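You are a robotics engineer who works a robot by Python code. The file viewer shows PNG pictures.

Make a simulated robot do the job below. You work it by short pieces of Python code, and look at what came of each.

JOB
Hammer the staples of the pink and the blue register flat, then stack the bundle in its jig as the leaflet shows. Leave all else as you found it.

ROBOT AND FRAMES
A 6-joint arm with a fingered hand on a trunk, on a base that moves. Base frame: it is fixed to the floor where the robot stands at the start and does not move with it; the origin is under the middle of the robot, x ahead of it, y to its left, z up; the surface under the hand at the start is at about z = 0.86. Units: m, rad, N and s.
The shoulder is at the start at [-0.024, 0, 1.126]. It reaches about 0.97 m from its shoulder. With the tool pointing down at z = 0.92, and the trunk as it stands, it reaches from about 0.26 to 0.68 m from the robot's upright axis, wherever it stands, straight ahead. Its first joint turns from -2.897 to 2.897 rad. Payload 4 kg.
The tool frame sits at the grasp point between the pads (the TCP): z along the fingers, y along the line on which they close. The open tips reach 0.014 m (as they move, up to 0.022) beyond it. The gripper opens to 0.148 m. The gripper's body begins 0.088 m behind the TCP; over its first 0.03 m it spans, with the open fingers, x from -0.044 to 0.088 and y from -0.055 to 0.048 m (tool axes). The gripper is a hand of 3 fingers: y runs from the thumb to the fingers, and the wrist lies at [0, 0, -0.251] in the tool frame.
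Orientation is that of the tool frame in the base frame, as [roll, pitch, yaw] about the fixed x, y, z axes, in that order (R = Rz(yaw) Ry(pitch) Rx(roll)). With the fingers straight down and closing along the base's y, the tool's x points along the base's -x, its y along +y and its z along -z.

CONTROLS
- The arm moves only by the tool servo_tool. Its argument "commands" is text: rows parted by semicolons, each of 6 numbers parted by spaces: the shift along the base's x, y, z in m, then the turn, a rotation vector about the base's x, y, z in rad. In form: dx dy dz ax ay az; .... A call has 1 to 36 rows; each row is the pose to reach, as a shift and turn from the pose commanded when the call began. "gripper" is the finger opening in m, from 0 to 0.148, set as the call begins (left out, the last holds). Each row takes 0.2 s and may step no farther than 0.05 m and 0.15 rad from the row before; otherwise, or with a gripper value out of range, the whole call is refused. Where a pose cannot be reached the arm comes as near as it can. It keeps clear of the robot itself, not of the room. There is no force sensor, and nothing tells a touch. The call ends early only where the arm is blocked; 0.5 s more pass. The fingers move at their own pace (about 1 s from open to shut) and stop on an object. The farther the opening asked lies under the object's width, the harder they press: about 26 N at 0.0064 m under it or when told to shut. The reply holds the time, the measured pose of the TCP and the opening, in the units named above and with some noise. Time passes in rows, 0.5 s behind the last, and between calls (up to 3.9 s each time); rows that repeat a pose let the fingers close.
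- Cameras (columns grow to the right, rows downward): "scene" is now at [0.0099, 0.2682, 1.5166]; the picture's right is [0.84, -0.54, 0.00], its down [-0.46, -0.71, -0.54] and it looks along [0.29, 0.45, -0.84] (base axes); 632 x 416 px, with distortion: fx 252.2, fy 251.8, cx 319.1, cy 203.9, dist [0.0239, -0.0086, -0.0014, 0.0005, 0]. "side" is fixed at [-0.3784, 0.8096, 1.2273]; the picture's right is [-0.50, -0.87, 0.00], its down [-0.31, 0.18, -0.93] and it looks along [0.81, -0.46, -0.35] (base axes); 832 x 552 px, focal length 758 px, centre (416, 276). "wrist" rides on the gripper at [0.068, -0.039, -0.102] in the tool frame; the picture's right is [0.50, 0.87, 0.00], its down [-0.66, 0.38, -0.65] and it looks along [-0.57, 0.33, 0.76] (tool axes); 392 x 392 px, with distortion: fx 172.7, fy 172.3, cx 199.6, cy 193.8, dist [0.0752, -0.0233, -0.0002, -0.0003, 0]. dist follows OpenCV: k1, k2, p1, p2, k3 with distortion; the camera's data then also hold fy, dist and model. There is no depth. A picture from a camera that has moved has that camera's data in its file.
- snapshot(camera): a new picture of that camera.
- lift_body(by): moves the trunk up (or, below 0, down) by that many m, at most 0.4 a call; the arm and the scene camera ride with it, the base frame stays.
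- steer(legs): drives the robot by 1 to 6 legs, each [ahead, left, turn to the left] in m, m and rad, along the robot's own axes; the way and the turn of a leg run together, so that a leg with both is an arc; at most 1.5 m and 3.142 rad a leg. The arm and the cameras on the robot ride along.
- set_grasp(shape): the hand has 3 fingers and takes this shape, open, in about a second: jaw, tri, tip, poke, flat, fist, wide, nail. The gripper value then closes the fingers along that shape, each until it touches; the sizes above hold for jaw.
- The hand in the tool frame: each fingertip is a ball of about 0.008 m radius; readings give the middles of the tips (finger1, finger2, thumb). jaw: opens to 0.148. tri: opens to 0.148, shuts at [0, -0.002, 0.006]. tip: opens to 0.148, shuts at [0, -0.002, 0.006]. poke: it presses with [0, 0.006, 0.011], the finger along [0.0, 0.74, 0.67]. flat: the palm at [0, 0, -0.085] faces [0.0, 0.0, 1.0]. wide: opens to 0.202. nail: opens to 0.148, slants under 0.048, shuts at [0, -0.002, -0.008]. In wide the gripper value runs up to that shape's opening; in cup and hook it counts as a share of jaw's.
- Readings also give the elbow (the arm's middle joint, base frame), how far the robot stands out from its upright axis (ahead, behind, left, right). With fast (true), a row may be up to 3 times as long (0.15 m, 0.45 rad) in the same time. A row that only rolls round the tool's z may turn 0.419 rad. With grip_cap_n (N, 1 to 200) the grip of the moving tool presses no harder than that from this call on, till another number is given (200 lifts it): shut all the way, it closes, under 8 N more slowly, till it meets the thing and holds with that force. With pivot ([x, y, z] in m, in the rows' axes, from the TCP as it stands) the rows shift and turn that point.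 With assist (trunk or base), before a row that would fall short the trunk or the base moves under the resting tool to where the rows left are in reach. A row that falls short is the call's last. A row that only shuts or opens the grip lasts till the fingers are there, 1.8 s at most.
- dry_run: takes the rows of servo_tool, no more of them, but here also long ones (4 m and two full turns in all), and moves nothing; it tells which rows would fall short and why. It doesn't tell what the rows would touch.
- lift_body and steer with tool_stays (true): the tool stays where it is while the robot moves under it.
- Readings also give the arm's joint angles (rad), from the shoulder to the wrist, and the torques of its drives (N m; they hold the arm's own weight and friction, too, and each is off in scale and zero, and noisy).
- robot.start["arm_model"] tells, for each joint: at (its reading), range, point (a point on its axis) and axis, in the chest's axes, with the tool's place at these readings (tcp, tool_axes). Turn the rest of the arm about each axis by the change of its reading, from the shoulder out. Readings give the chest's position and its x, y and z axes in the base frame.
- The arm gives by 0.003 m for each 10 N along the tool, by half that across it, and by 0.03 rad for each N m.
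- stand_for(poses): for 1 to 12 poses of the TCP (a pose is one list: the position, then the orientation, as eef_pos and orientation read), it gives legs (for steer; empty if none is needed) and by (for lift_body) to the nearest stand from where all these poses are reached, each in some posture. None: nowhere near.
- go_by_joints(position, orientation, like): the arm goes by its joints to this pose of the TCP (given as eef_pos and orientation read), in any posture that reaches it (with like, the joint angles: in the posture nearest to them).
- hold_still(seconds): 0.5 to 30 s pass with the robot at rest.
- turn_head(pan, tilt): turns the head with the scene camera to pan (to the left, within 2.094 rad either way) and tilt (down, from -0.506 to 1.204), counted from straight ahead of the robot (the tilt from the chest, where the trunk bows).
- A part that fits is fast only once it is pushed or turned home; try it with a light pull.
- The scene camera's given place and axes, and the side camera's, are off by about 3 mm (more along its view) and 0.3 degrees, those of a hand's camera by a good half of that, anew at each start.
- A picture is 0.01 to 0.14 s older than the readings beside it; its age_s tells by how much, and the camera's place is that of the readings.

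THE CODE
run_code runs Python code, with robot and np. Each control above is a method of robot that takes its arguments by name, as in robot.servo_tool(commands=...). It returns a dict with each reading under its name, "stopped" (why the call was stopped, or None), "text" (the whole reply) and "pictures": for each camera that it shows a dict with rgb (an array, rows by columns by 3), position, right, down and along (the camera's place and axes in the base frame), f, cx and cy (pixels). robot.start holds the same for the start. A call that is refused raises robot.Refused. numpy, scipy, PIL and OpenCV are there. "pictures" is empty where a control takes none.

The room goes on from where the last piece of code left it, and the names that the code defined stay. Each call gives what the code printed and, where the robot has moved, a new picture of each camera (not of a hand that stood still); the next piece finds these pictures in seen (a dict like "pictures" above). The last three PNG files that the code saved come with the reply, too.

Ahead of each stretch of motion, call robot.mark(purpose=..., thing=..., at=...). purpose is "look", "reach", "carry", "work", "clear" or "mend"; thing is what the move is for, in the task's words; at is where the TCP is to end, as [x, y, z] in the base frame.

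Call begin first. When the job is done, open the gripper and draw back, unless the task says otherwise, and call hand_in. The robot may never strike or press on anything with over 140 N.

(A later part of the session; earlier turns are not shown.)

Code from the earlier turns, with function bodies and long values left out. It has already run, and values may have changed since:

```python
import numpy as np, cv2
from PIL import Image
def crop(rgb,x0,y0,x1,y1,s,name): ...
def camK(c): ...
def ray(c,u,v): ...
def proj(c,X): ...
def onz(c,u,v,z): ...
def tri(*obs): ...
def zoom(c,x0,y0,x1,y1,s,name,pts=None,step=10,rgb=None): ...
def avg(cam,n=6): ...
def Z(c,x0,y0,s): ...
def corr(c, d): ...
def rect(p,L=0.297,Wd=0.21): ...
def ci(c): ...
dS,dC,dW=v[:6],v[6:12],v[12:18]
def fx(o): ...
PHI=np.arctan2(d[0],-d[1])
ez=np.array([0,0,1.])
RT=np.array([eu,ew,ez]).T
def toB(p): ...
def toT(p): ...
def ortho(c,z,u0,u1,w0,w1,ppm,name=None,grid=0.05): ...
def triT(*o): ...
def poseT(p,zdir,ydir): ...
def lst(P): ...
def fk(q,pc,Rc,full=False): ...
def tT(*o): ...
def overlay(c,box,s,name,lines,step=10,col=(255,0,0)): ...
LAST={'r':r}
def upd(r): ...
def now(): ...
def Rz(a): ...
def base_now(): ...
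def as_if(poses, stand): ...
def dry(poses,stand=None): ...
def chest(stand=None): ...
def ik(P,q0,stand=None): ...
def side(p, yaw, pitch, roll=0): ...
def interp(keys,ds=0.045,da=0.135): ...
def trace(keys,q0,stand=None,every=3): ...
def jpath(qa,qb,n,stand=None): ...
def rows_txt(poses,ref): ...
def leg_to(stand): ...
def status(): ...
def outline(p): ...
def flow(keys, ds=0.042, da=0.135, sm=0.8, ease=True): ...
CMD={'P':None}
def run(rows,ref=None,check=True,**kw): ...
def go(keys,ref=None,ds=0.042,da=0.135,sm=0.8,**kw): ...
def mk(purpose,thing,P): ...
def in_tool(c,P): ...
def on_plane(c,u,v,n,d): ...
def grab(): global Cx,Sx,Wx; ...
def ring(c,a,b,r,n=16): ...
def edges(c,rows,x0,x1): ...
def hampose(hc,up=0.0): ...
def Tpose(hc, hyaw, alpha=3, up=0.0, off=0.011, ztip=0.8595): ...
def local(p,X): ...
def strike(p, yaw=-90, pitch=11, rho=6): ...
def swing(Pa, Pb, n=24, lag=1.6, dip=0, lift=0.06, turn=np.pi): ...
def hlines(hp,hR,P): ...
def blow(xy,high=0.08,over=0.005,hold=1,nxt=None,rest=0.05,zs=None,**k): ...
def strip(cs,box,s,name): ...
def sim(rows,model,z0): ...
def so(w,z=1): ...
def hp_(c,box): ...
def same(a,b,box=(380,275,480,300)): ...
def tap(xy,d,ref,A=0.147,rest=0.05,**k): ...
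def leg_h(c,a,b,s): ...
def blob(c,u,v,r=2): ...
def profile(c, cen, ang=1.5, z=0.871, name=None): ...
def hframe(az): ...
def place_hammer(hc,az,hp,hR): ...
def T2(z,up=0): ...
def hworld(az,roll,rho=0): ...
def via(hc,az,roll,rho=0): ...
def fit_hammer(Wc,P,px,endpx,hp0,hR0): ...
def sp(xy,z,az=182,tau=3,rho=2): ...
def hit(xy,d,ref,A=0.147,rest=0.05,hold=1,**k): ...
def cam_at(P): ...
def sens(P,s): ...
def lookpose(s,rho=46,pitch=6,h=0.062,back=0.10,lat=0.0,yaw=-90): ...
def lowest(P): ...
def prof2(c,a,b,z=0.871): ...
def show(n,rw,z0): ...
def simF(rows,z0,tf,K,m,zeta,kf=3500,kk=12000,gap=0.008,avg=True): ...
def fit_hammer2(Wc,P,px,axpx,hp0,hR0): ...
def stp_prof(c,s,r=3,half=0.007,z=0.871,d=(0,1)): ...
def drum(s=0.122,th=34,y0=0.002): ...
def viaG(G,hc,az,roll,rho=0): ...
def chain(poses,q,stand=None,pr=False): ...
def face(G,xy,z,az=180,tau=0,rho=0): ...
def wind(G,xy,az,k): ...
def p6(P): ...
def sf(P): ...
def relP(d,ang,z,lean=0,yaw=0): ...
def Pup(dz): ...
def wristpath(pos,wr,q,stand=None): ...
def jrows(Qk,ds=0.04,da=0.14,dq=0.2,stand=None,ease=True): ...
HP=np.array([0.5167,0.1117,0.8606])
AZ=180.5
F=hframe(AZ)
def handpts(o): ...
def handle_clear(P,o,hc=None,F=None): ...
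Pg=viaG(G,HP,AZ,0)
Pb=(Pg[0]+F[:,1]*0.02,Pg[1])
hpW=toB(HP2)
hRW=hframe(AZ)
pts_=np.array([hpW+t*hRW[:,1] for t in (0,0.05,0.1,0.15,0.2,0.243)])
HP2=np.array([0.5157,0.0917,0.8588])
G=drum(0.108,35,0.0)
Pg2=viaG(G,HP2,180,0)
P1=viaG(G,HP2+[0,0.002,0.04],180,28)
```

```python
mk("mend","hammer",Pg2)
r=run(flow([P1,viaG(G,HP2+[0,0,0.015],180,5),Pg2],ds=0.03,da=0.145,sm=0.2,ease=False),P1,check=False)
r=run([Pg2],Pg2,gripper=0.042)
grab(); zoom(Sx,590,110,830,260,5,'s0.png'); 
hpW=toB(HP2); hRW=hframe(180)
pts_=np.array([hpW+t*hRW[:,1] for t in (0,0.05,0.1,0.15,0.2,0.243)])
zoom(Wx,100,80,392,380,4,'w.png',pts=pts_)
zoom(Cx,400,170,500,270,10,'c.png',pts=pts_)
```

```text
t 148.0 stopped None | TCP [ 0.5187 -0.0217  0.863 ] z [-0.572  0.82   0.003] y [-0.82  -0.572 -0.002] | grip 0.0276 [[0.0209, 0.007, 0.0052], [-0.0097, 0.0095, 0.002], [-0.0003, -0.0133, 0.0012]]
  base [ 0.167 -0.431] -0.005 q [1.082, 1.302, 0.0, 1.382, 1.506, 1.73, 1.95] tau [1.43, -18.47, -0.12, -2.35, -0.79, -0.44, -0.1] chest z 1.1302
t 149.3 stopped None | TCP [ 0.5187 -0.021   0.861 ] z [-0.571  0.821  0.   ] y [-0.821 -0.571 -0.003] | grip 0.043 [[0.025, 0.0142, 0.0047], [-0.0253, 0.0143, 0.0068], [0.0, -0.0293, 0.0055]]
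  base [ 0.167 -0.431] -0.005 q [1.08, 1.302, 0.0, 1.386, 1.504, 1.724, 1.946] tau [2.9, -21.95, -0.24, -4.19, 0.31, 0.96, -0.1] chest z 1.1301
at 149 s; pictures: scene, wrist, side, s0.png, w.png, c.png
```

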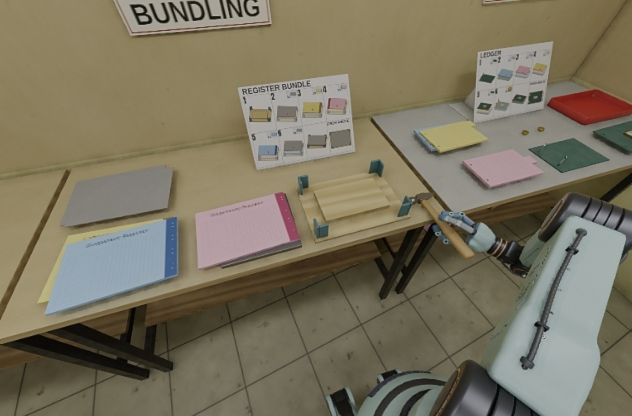

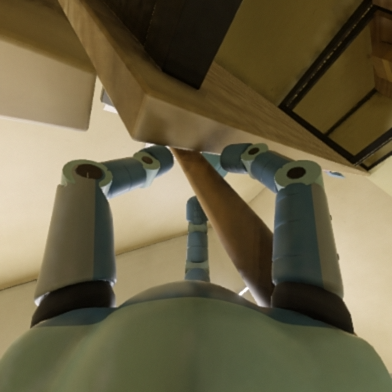

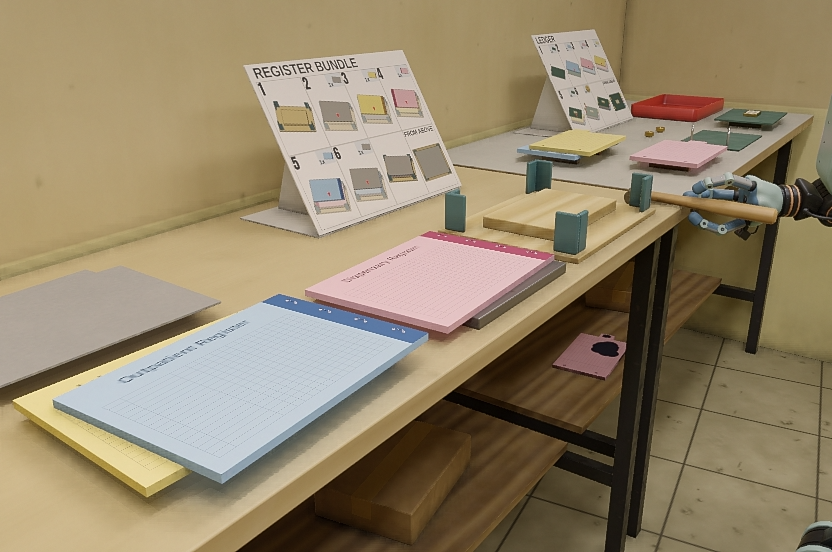

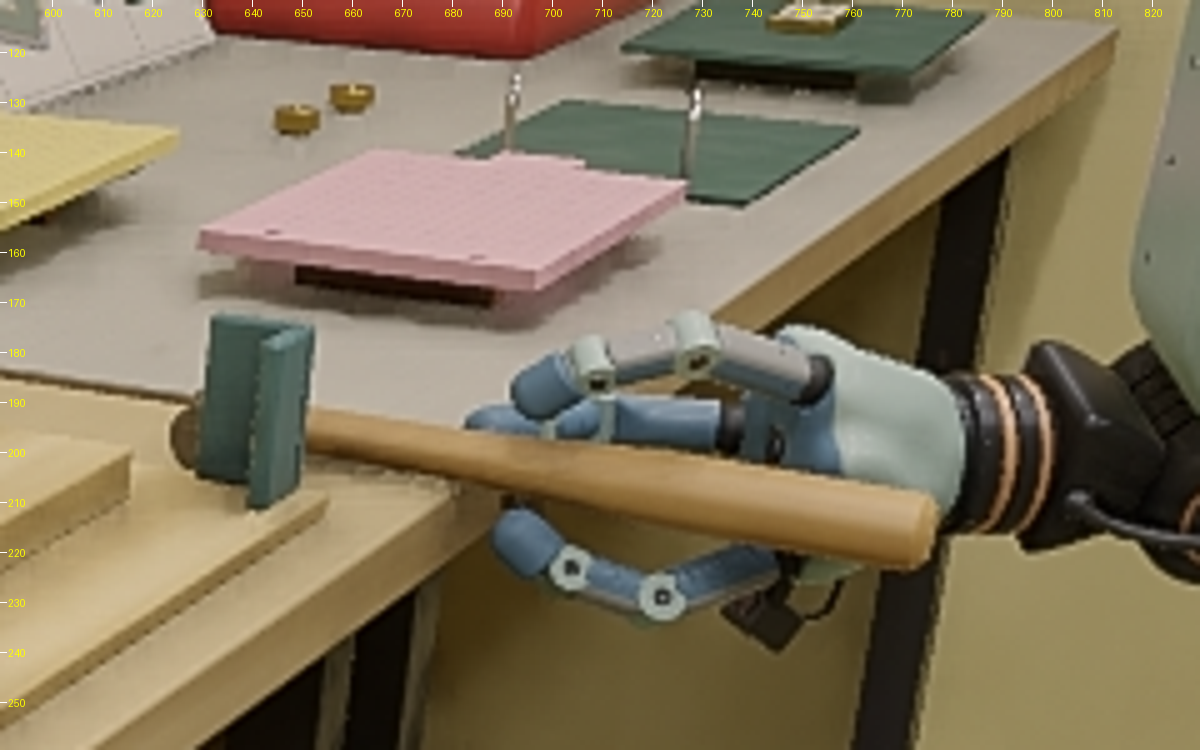

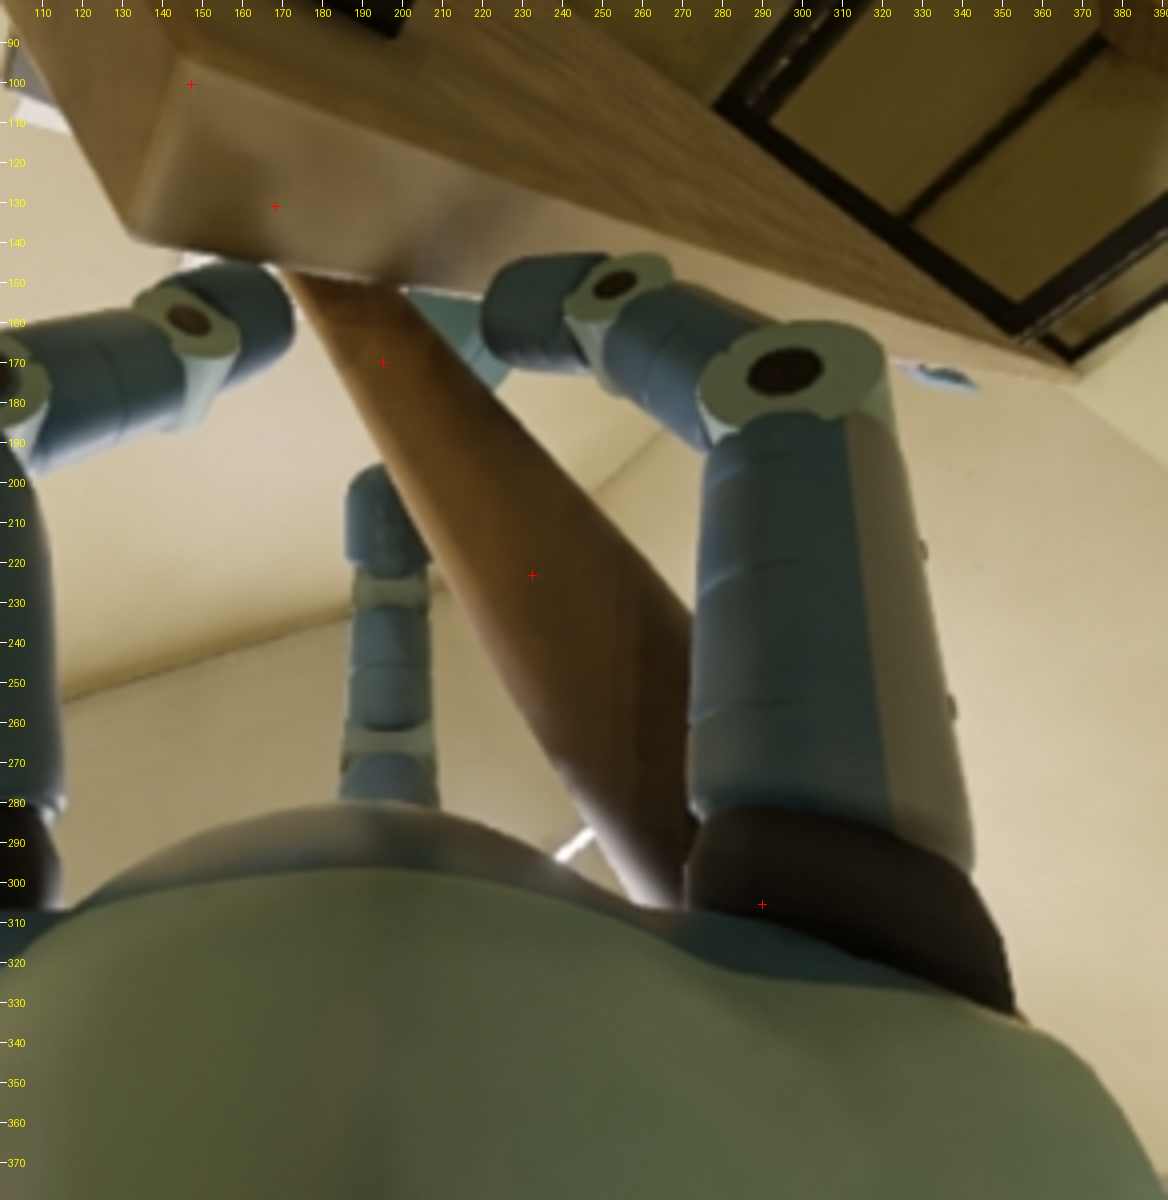

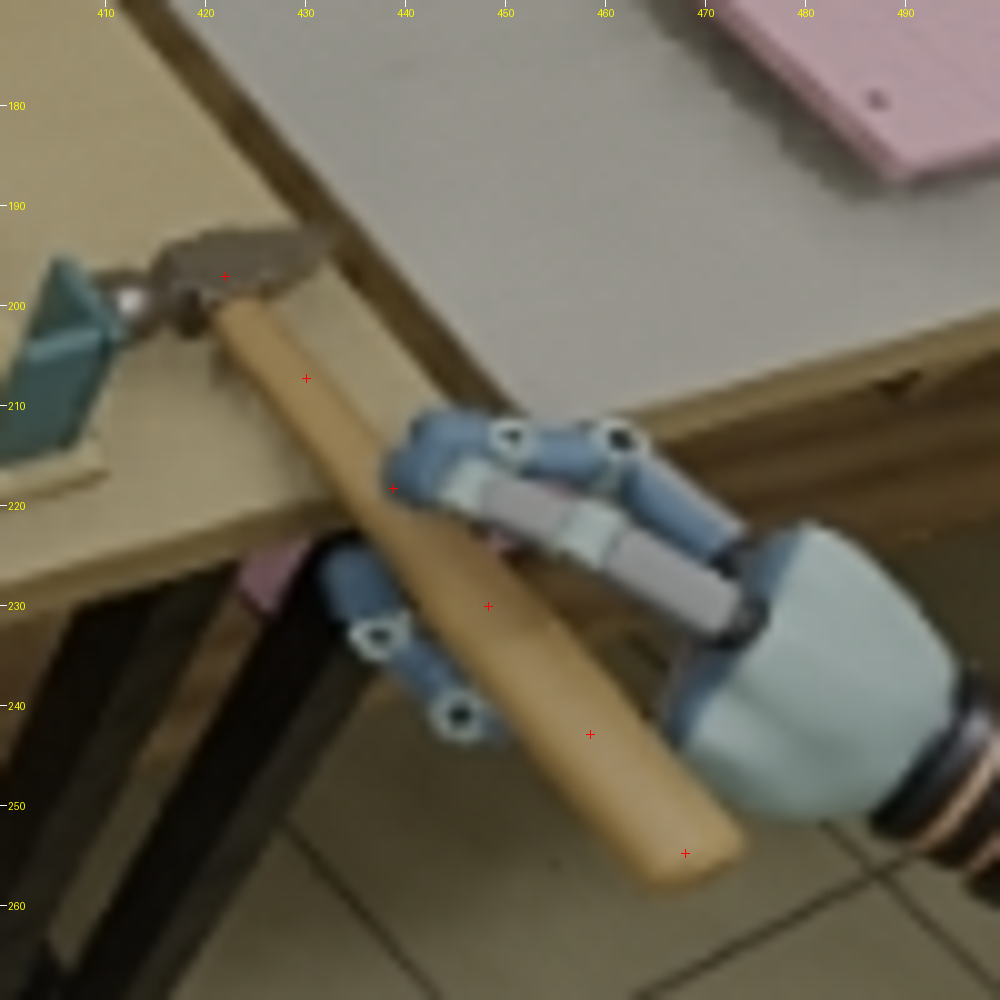

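```python
HP3=np.array([0.5157,0.0885,0.8592])
G=drum(0.118,33,0.004)
Pg3=viaG(G,HP3,180,0)
print(toT(Pg3[0]),toT(Pg2[0]))
def rollpose(r,G=G,H=HP3,k=0.6,dz=0.0):
    a=np.radians(r)
    return viaG(G,H+[-k*(0.046*(1-np.cos(a))+0.0125*np.sin(a)),0,0.046*np.sin(a)+0.0125*(np.cos(a)-1)+0.002*np.sin(a)+dz],180,r)
rows=[rollpose(r) for r in (3,9,16.5,24.5,32.5,40.5,48.5,56.5,64.5,72.5,80,86,90)]
Q,e=chain(rows,np.array(LAST['r']['joint angles'])); print(e,Q[-1].round(2),toT(rows[-1][0]))
mk("reach","hammer handle",Pg3)
r=run(flow([Pg2,Pg3],ds=0.012,sm=0),Pg2)
r=run([Pg3],Pg3,gripper=0.024)
mk("carry","hammer",rows[-1])
r=run(rows,Pg3)
grab(); zoom(Sx,590,90,830,240,5,'s0.png'); 
overlay(Wx,(60,20,392,380),3,'w.png',hlines(G[0],G[1],now()))
```

```text
[ 0.52232252 -0.03235347  0.8592    ] [ 0.51914146 -0.02121491  0.8588    ]
3.2333586489329573e-07 [0.95 0.68 0.   2.23 2.08 1.   0.23] [ 0.4806     -0.03235347  0.90132252]
t 150.1 stopped None | TCP [ 0.5211 -0.0311  0.8623] z [-0.547  0.837 -0.001] y [-0.837 -0.547 -0.005] | grip 0.0428 [[0.025, 0.0142, 0.0047], [-0.0253, 0.0143, 0.0068], [0.0, -0.0293, 0.0055]]
  base [ 0.167 -0.431] -0.005 q [1.1, 1.292, 0.0, 1.428, 1.508, 1.719, 1.916] tau [2.81, -21.0, -0.19, -4.3, 0.23, 1.01, 0.04] chest z 1.1301
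t 151.8 stopped None | TCP [ 0.5211 -0.031   0.8619] z [-0.547  0.837 -0.001] y [-0.837 -0.547 -0.005] | grip 0.0272 [[0.0187, 0.0101, 0.0051], [-0.0143, 0.0084, 0.0034], [-0.0003, -0.0145, 0.0034]]
  base [ 0.167 -0.431] -0.005 q [1.1, 1.292, 0.0, 1.428, 1.508, 1.719, 1.916] tau [3.16, -22.33, -0.37, -4.64, 0.45, 1.53, 0.01] chest z 1.1301
t 154.9 stopped None | TCP [ 0.4799 -0.0317  0.9032] z [-0.004  0.838 -0.546] y [-0.    -0.546 -0.838] | grip 0.0265 [[0.0172, 0.0048, 0.0032], [-0.0159, 0.0104, 0.004], [0.0, -0.013, 0.0026]]
  base [ 0.167 -0.431] -0.005 q [0.949, 0.667, 0.0, 2.232, 2.066, 0.998, 0.236] tau [2.1, -17.62, -0.21, -4.54, 0.27, 1.26, -0.02] chest z 1.1301
at 155 s; pictures: scene, wrist, side, s0.png, w.png
```

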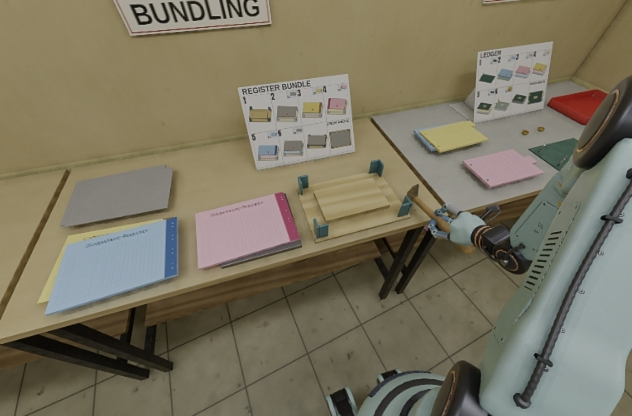

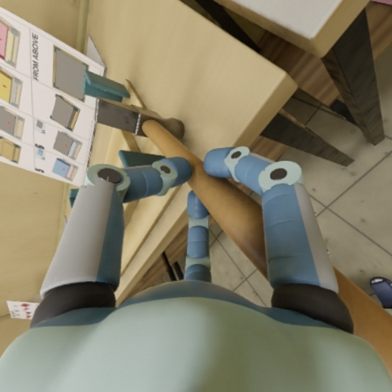

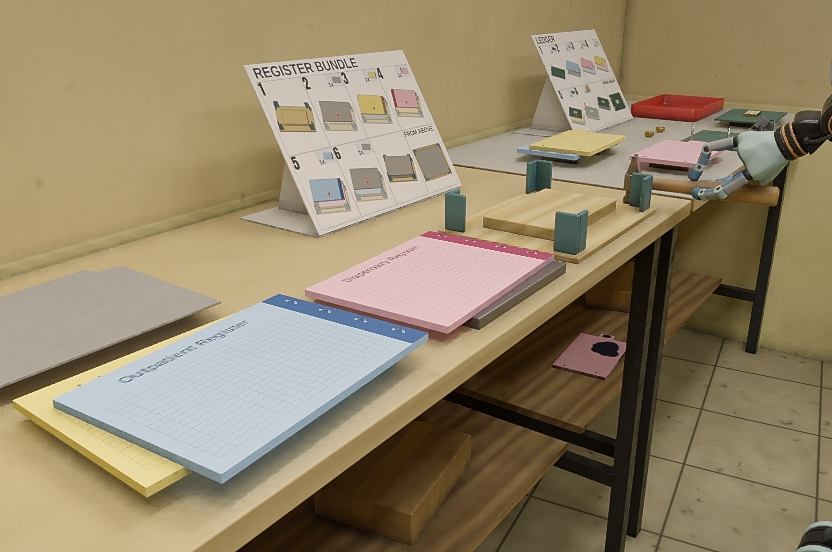

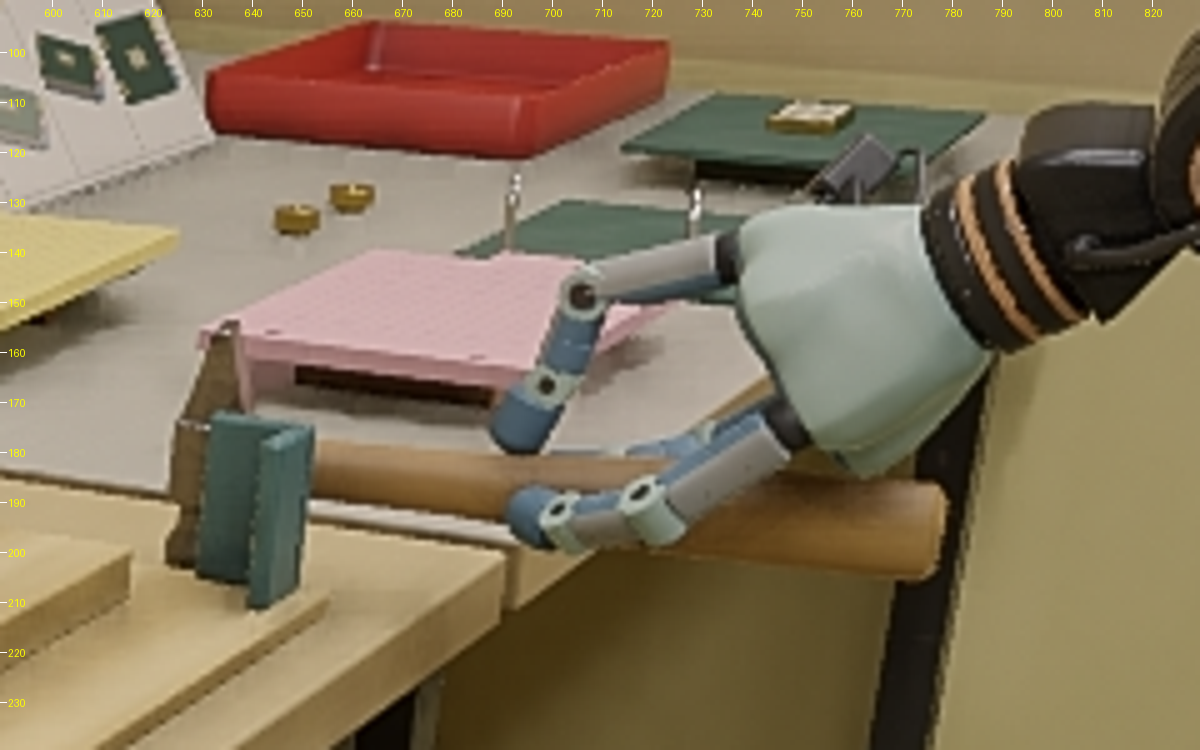

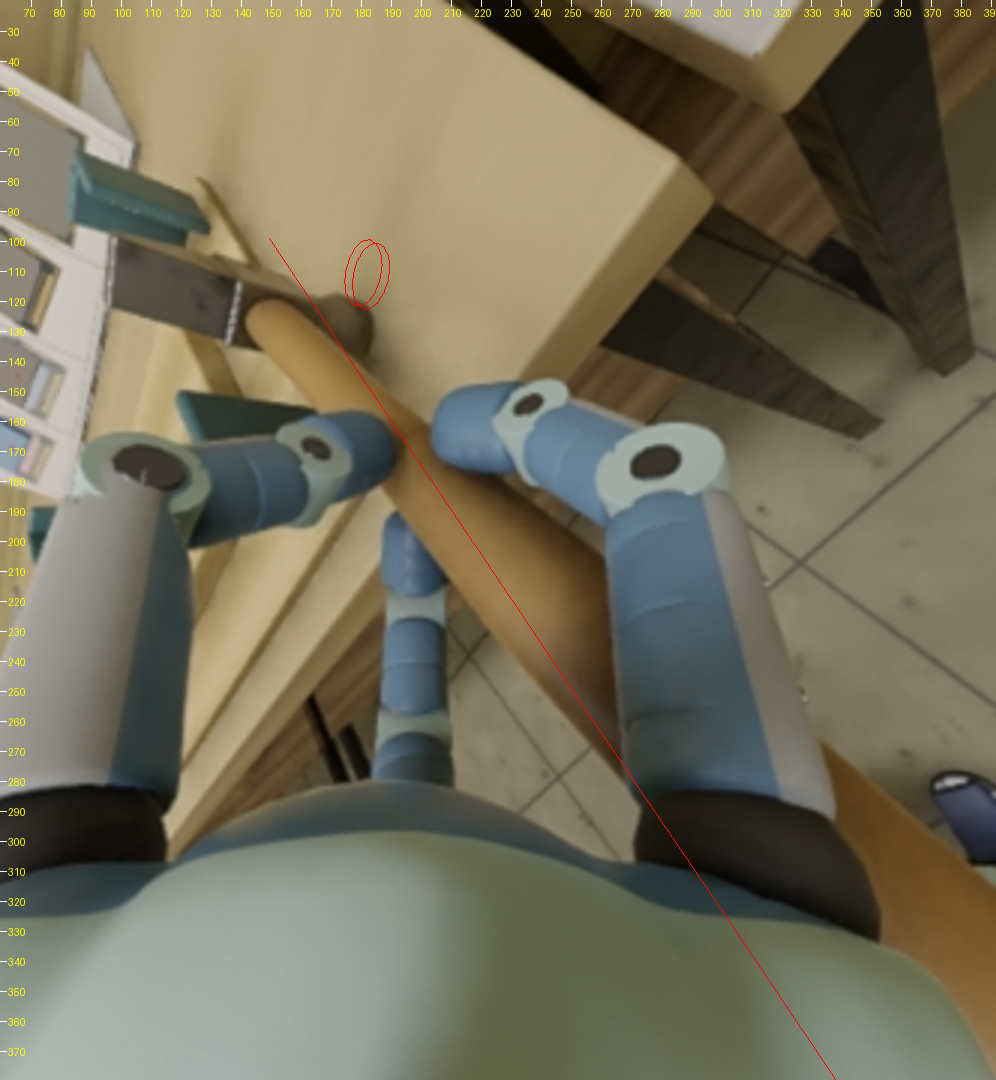

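```python
P9=CMD['P']
def sh(P,du=0,dw=0,dz=0): return (P[0]+RT@np.array([du,dw,dz]),P[1])
r=run([sh(P9,0,0.002,0.008),sh(P9,0,0.008,0.02),sh(P9,0,0.016,0.033),sh(P9,0,0.02,0.04)],P9)
grab(); zoom(Sx,590,70,830,220,5,'s0.png'); 
zoom(Wx,90,70,230,190,8,'w.png')
```

```text
t 156.2 stopped None | TCP [ 0.4822 -0.0116  0.9437] z [-0.004  0.838 -0.546] y [-0.    -0.546 -0.838] | grip 0.023 [[0.0182, 0.0104, 0.0051], [-0.0172, 0.0106, 0.006], [-0.0001, -0.0194, 0.0061]]
  base [ 0.167 -0.431] -0.005 q [0.922, 0.565, 0.0, 2.213, 2.025, 0.935, 0.361] tau [2.25, -16.0, -0.12, -4.2, 0.25, 0.88, -0.08] chest z 1.1301
at 157 s; pictures: scene, wrist, side, s0.png, w.png
```

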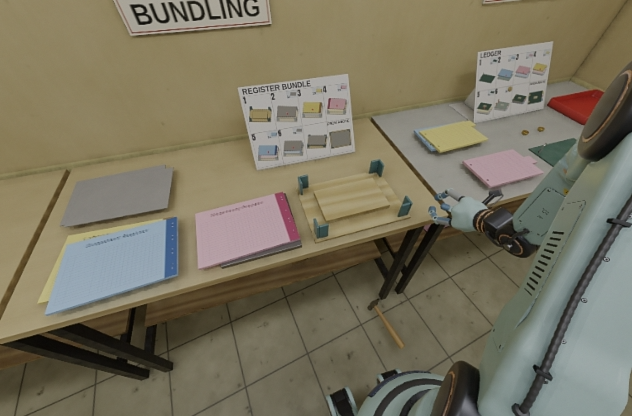

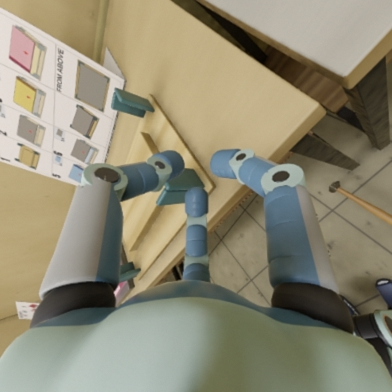

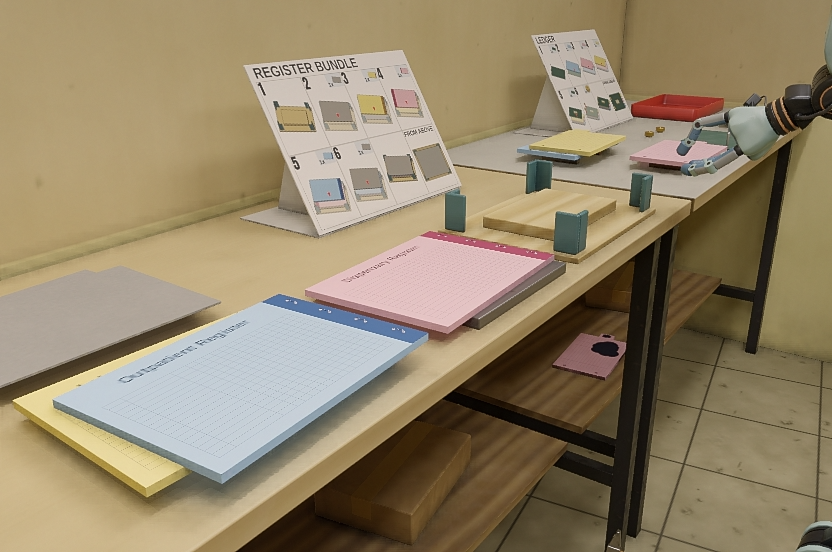

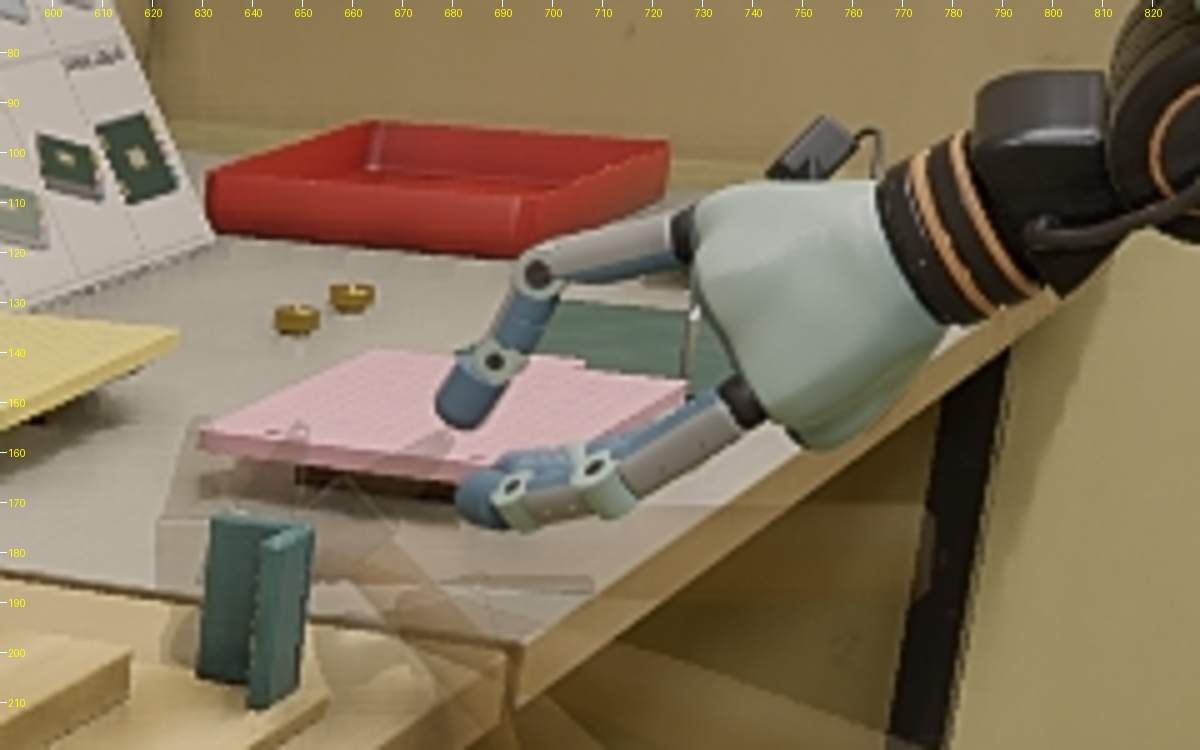

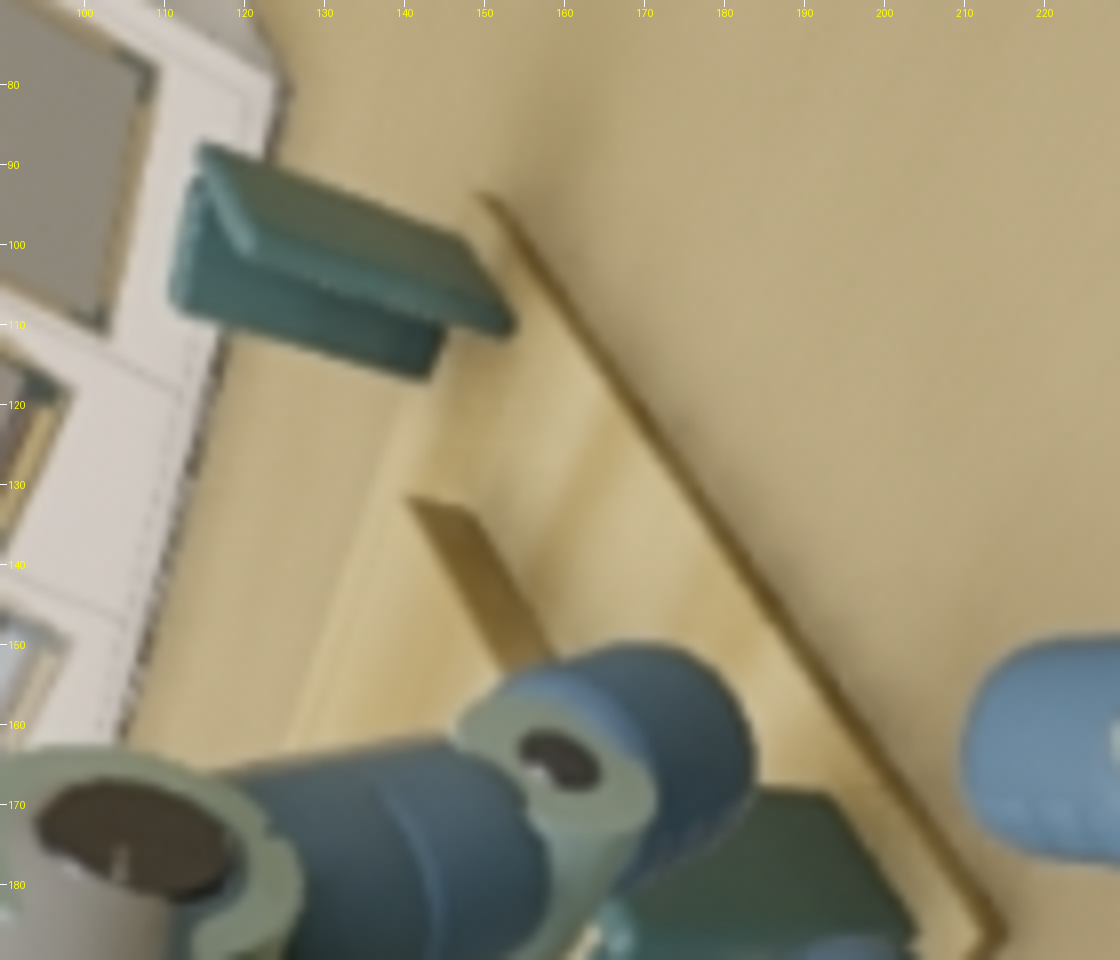

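```python
grab(); C8=corr(avg('scene',12),dC); W8b=corr(avg('wrist',12),dW)
zoom(C8,350,275,430,360,12,'c.png')
ortho(C8,0.012,0.1,0.8,-0.4,0.3,1400,'o.png',grid=0.05)
zoom(W8b,310,160,392,240,10,'w.png')
```

```text
at 157 s; pictures: c.png, o.png, w.png
```

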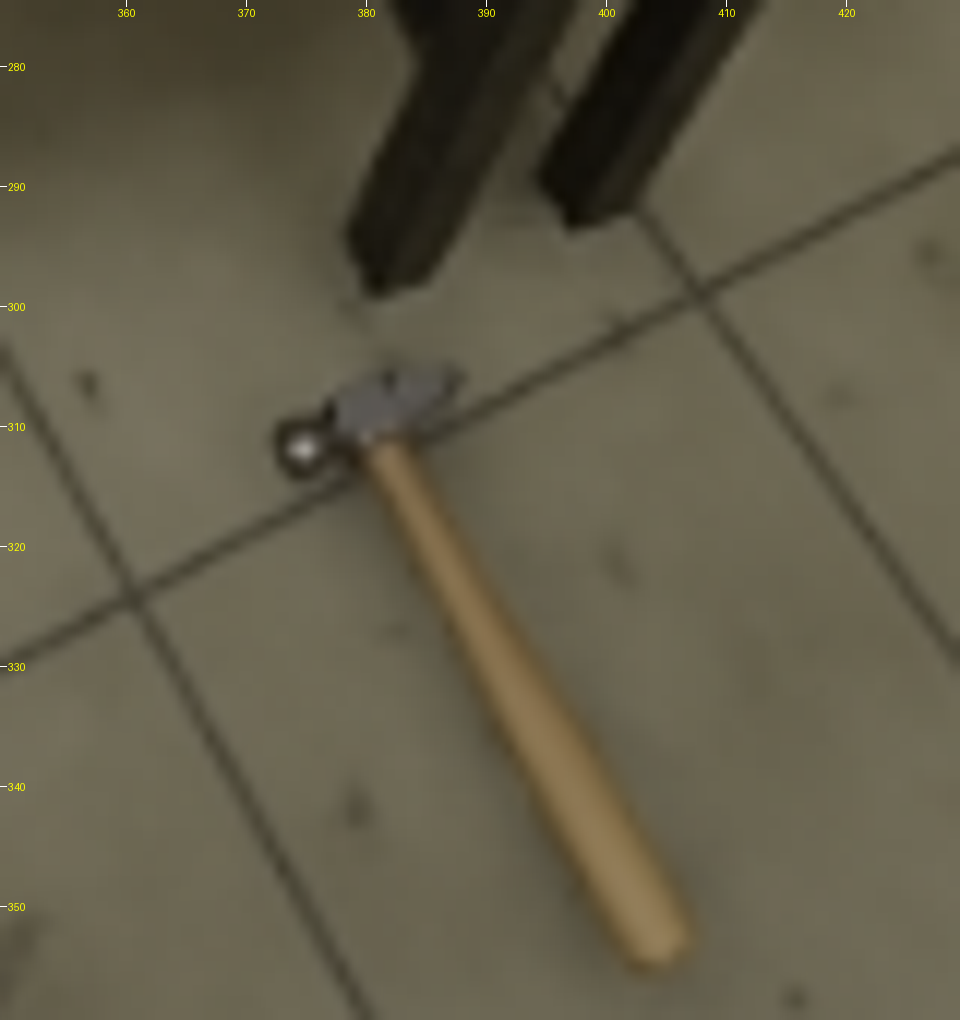

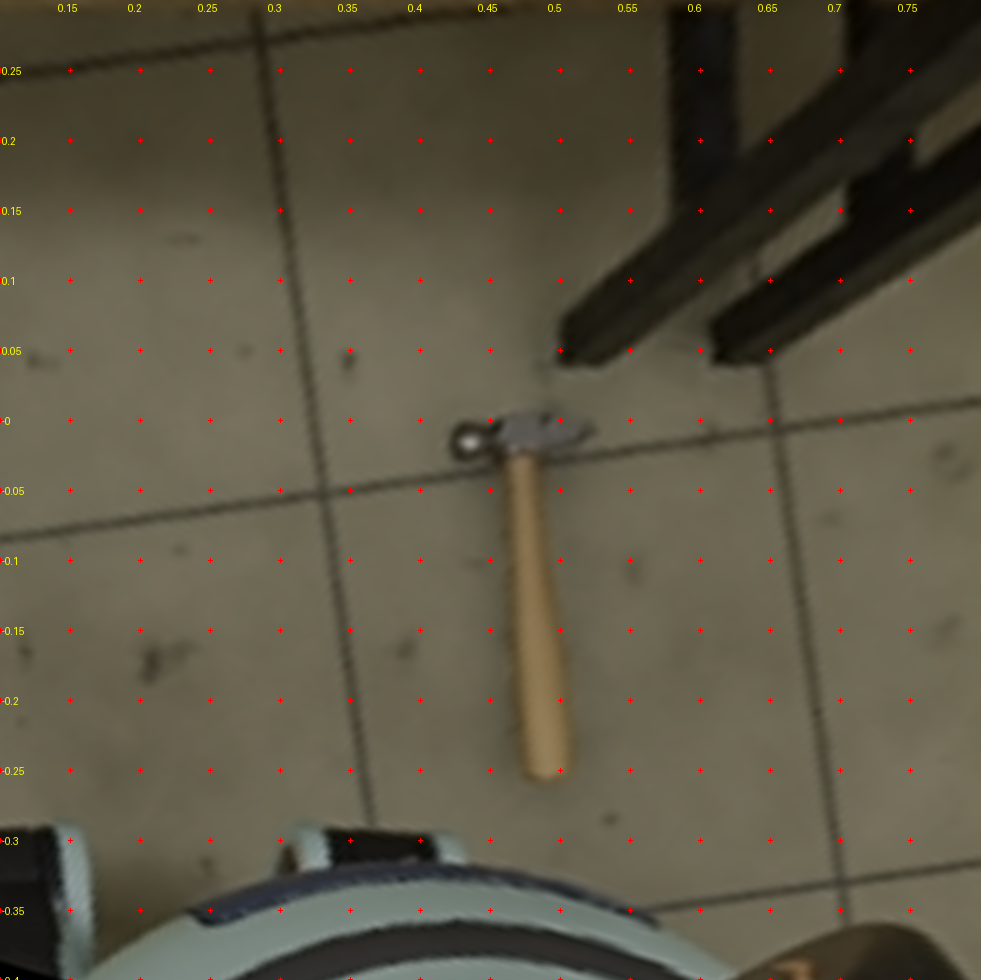

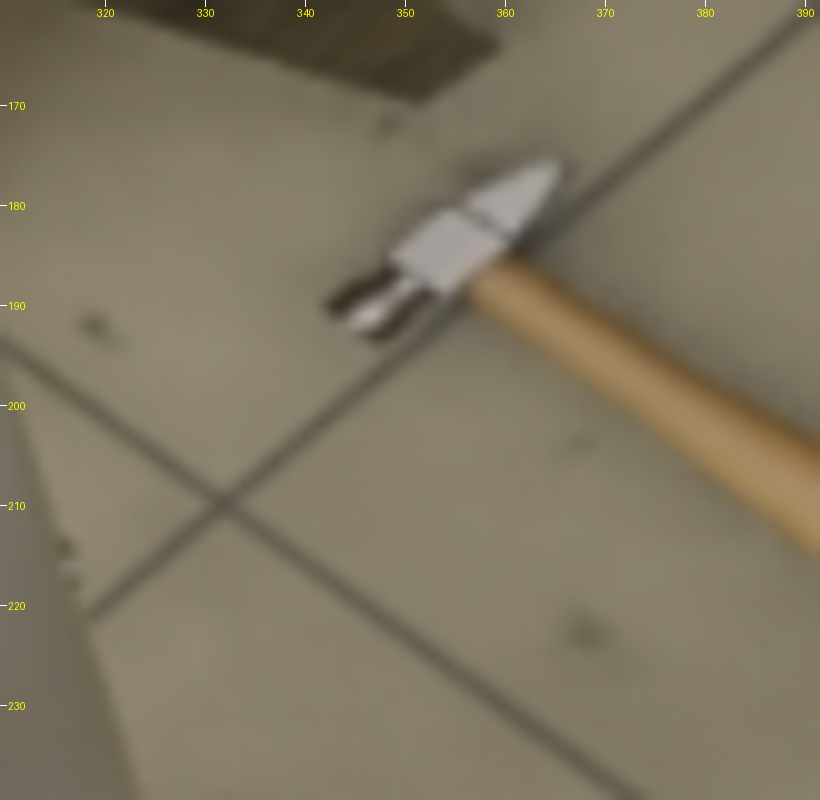

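```python
print('head',toT(onz(W8b,355,184.5,0.0225)).round(4),toT(onz(C8,380.5,309,0.0225)).round(4),'butt',toT(onz(C8,404.5,354.5,0.0125)).round(4))
print('leg',[toT(onz(C8,x,y,0)).round(3) for x,y in((381,299.5),(386,297.5))],[toT(onz(W8b,x,y,0)).round(3) for x,y in((351.5,170),(359.5,164.5))])
print('foot',[toT(onz(Wx,x,y,0.02)).round(3) for x,y in((378,282),(391,281),(385,303))],toT(base_now()[0]).round(3))
zoom(Wx,330,250,392,350,8,'w.png')
SQ=(np.array([-0.041,0,0.8577]),Rz(-0.428)@np.array([[0.8835,0.401,-0.2421],[-0.4133,0.9106,0.0],[0.2205,0.1001,0.9703]]).T)
_chest=chest
def chest(stand=None):
    if stand is not None and len(stand)==4:
        b=toB([stand[0],stand[1],0]);M=Rz(PHI+stand[2]); return b+M@SQ[0],M@SQ[1]
    return _chest(stand)
def Tlean(hc,az,alpha,lean,ztip,off=0.011,dx=0.0):
    F=hframe(az); a,l=np.radians([alpha,lean])
    zd=F[:,0]*np.sin(a)-F[:,1]*np.sin(l)-ez*np.sqrt(1-np.sin(a)**2-np.sin(l)**2)
    y=F[:,1]-zd*(zd@F[:,1]); y/=np.linalg.norm(y)
    return toB([hc[0],hc[1],ztip])+F[:,1]*off-F[:,0]*dx-zd*0.006,np.array([np.cross(y,zd),y,zd]).T
HF=[0.473,-0.012]; AZF=184
for st in ((0.26,-0.27,0,1),(0.24,-0.25,0,1),(0.29,-0.29,0,1)):
  for al,le in ((10,6),(5,6),(0,6)):
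    Pf=Tlean(HF,AZF,al,le,0.016)
    for qs in ([0.6,1.9,0,1.0,0,0.2,2.4],[0.6,1.9,0,1.0,1.5,0.3,1],[0.6,1.9,0,1.0,-1.5,-0.3,-2.4]):
        q,e=ik(Pf,np.array(qs,float),st)
        if e<1e-3:
            Pj=fk(q,*chest(st),True)[2]; print(st,al,le,q.round(2),'elbow',toT(Pj[2]).round(3),'wrist',toT(Pj[4]).round(3))
```

```text
head [ 0.4724 -0.0108  0.0225] [ 0.4691 -0.0102  0.0225] butt [ 0.4867 -0.252   0.0125]
leg [array([0.504, 0.045, 0.   ]), array([0.539, 0.046, 0.   ])] [array([0.504, 0.047, 0.   ]), array([0.537, 0.046, 0.   ])]
foot [array([ 0.261, -0.351,  0.02 ]), array([ 0.299, -0.361,  0.02 ]), array([ 0.225, -0.421,  0.02 ])] [ 0.167 -0.431  0.   ]
(0.26, -0.27, 0, 1) 10 6 [0.61 1.98 0.   0.91 1.35 0.35 1.14] elbow [ 0.449 -0.066  0.607] wrist [ 0.52  -0.047  0.267]
(0.26, -0.27, 0, 1) 10 6 [0.61 1.98 0.   0.91 1.35 0.35 1.14] elbow [ 0.449 -0.066  0.607] wrist [ 0.52  -0.047  0.267]
(0.26, -0.27, 0, 1) 10 6 [ 0.61  1.98  0.    0.91 -1.79 -0.35 -2.01] elbow [ 0.449 -0.066  0.607] wrist [ 0.52  -0.047  0.267]
(0.26, -0.27, 0, 1) 5 6 [0.57 1.95 0.   1.   1.74 0.27 0.78] elbow [ 0.441 -0.053  0.613] wrist [ 0.498 -0.048  0.27 ]
(0.26, -0.27, 0, 1) 5 6 [0.57 1.95 0.   1.   1.74 0.27 0.78] elbow [ 0.441 -0.053  0.613] wrist [ 0.498 -0.048  0.27 ]
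(0.26, -0.27, 0, 1) 5 6 [ 0.57  1.95  0.    1.   -1.4  -0.27 -2.37] elbow [ 0.441 -0.053  0.613] wrist [ 0.498 -0.048  0.27 ]
(0.26, -0.27, 0, 1) 0 6 [0.53 1.94 0.   1.06 2.27 0.24 0.29] elbow [ 0.431 -0.042  0.616] wrist [ 0.476 -0.05   0.271]
(0.26, -0.27, 0, 1) 0 6 [ 0.53  1.94  0.    1.06 -0.87 -0.24 -2.86] elbow [ 0.431 -0.042  0.616] wrist [ 0.476 -0.05   0.271]
(0.24, -0.25, 0, 1) 10 6 [0.67 1.99 0.   0.9  1.31 0.36 1.12] elbow [ 0.444 -0.06   0.606] wrist [ 0.52  -0.047  0.267]
(0.24, -0.25, 0, 1) 10 6 [0.67 1.99 0.   0.9  1.31 0.36 1.12] elbow [ 0.444 -0.06   0.606] wrist [ 0.52  -0.047  0.267]
(0.24, -0.25, 0, 1) 10 6 [ 0.67  1.99  0.    0.9  -1.83 -0.36 -2.02] elbow [ 0.444 -0.06   0.606] wrist [ 0.52  -0.047  0.267]
(0.24, -0.25, 0, 1) 5 6 [0.64 1.96 0.   0.99 1.7  0.28 0.76] elbow [ 0.437 -0.047  0.613] wrist [ 0.498 -0.048  0.27 ]
(0.24, -0.25, 0, 1) 5 6 [0.64 1.96 0.   0.99 1.7  0.28 0.76] elbow [ 0.437 -0.047  0.613] wrist [ 0.498 -0.048  0.27 ]
(0.24, -0.25, 0, 1) 5 6 [ 0.64  1.96  0.    0.99 -1.44 -0.28 -2.39] elbow [ 0.437 -0.047  0.613] wrist [ 0.498 -0.048  0.27 ]
(0.24, -0.25, 0, 1) 0 6 [0.6  1.95 0.   1.06 2.21 0.25 0.27] elbow [ 0.428 -0.036  0.615] wrist [ 0.476 -0.05   0.271]
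(0.24, -0.25, 0, 1) 0 6 [ 0.6   1.95  0.    1.06 -0.93 -0.25 -2.87] elbow [ 0.428 -0.036  0.615] wrist [ 0.476 -0.05   0.271]
(0.29, -0.29, 0, 1) 10 6 [0.53 1.96 0.   0.94 1.45 0.33 1.12] elbow [ 0.459 -0.068  0.609] wrist [ 0.52  -0.047  0.267]
(0.29, -0.29, 0, 1) 10 6 [0.53 1.96 0.   0.94 1.45 0.33 1.12] elbow [ 0.459 -0.068  0.609] wrist [ 0.52  -0.047  0.267]
(0.29, -0.29, 0, 1) 10 6 [ 0.53  1.96  0.    0.94 -1.69 -0.33 -2.03] elbow [ 0.459 -0.068  0.609] wrist [ 0.52  -0.047  0.267]
(0.29, -0.29, 0, 1) 5 6 [0.49 1.94 0.   1.01 1.85 0.25 0.75] elbow [ 0.449 -0.056  0.614] wrist [ 0.498 -0.048  0.27 ]
(0.29, -0.29, 0, 1) 5 6 [0.49 1.94 0.   1.01 1.85 0.25 0.75] elbow [ 0.449 -0.056  0.614] wrist [ 0.498 -0.048  0.27 ]
(0.29, -0.29, 0, 1) 5 6 [ 0.49  1.94  0.    1.01 -1.29 -0.25 -2.39] elbow [ 0.449 -0.056  0.614] wrist [ 0.498 -0.048  0.27 ]
(0.29, -0.29, 0, 1) 0 6 [0.45 1.92 0.   1.07 2.38 0.23 0.25] elbow [ 0.437 -0.046  0.617] wrist [ 0.476 -0.05   0.271]
(0.29, -0.29, 0, 1) 0 6 [ 0.45  1.92  0.    1.07 -0.76 -0.23 -2.89] elbow [ 0.437 -0.046  0.617] wrist [ 0.476 -0.05   0.271]
at 157 s; pictures: w.png
```

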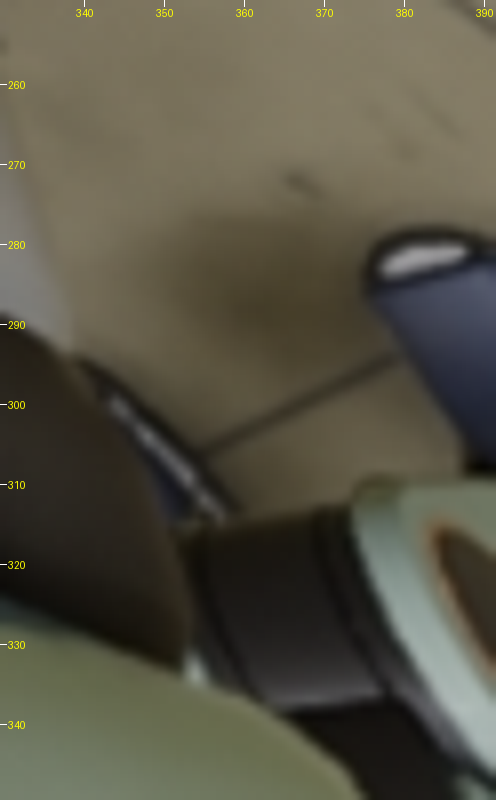

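```python
q0=np.array(LAST['r']['joint angles'])
pk=np.array([toT(CMD['P'][0]),[0.52,-0.14,0.93],[0.60,-0.30,0.83],[0.63,-0.37,0.73]])
wk=np.array([q0[4:],[1.8,0.8,0.35],[1.4,0.55,0.35],[1.15,0.42,0.45]])
ks,Qk=wristpath(pk,wk,q0); Qk[0]=q0
rows,Qr=jrows(Qk,ds=0.045,dq=0.25); print(len(rows),Qr[-1].round(2),(RT.T@rows[-1][1][:,2]).round(2))
Pf=Tlean(HF,AZF,10,6,0.016)
mk("mend","hammer",Pf)
r=run(rows,CMD['P'],gripper=0.06)
if r is not None and not r['stopped']:
    r=upd(robot.steer(legs=[leg_to((0.255,-0.275,0))])); status()
    if not r['stopped']:
        r=upd(robot.lift_body(by=-0.275)); status(); CMD['P']=now()
```

```text
12 [1.48 0.98 0.   1.91 1.15 0.42 0.45] [ 0.03  0.25 -0.97]
t 160.2 stopped None | TCP [ 0.6307 -0.3699  0.7326] z [ 0.027  0.252 -0.967] y [ 0.114 -0.962 -0.248] | grip 0.0587 [[0.0333, 0.0189, 0.0065], [-0.0337, 0.0196, 0.0069], [-0.0008, -0.0379, 0.0059]]
  base [ 0.167 -0.431] -0.005 q [1.475, 0.976, 0.0, 1.911, 1.134, 0.424, 0.466] tau [3.24, -18.88, 0.14, -3.14, 0.08, 0.13, -0.01] chest z 1.1301
t 162.0 stopped None | TCP [ 0.7173 -0.2113  0.7322] z [ 0.029  0.249 -0.968] y [ 0.118 -0.963 -0.244] | grip 0.0587 [[0.0333, 0.0189, 0.0065], [-0.0337, 0.0196, 0.0069], [-0.0008, -0.0379, 0.0059]]
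  base [ 0.256 -0.272] -0.005 q [1.475, 0.974, 0.0, 1.915, 1.141, 0.421, 0.461] tau [2.89, -18.2, -0.29, -3.61, -0.05, 0.07, 0.03] chest z 1.1299
t 165.8 stopped None | TCP [ 0.7173 -0.2113  0.4587] z [ 0.028  0.247 -0.969] y [ 0.119 -0.963 -0.242] | grip 0.0587 [[0.0333, 0.0189, 0.0065], [-0.0337, 0.0196, 0.0069], [-0.0008, -0.0379, 0.0059]]
  base [ 0.256 -0.272] -0.005 q [1.463, 0.969, 0.0, 1.915, 1.262, 0.515, 0.368] tau [5.05, -17.81, -0.31, -3.55, 0.1, 0.09, -0.07] chest z 0.859
at 166 s; pictures: scene, wrist, side
```

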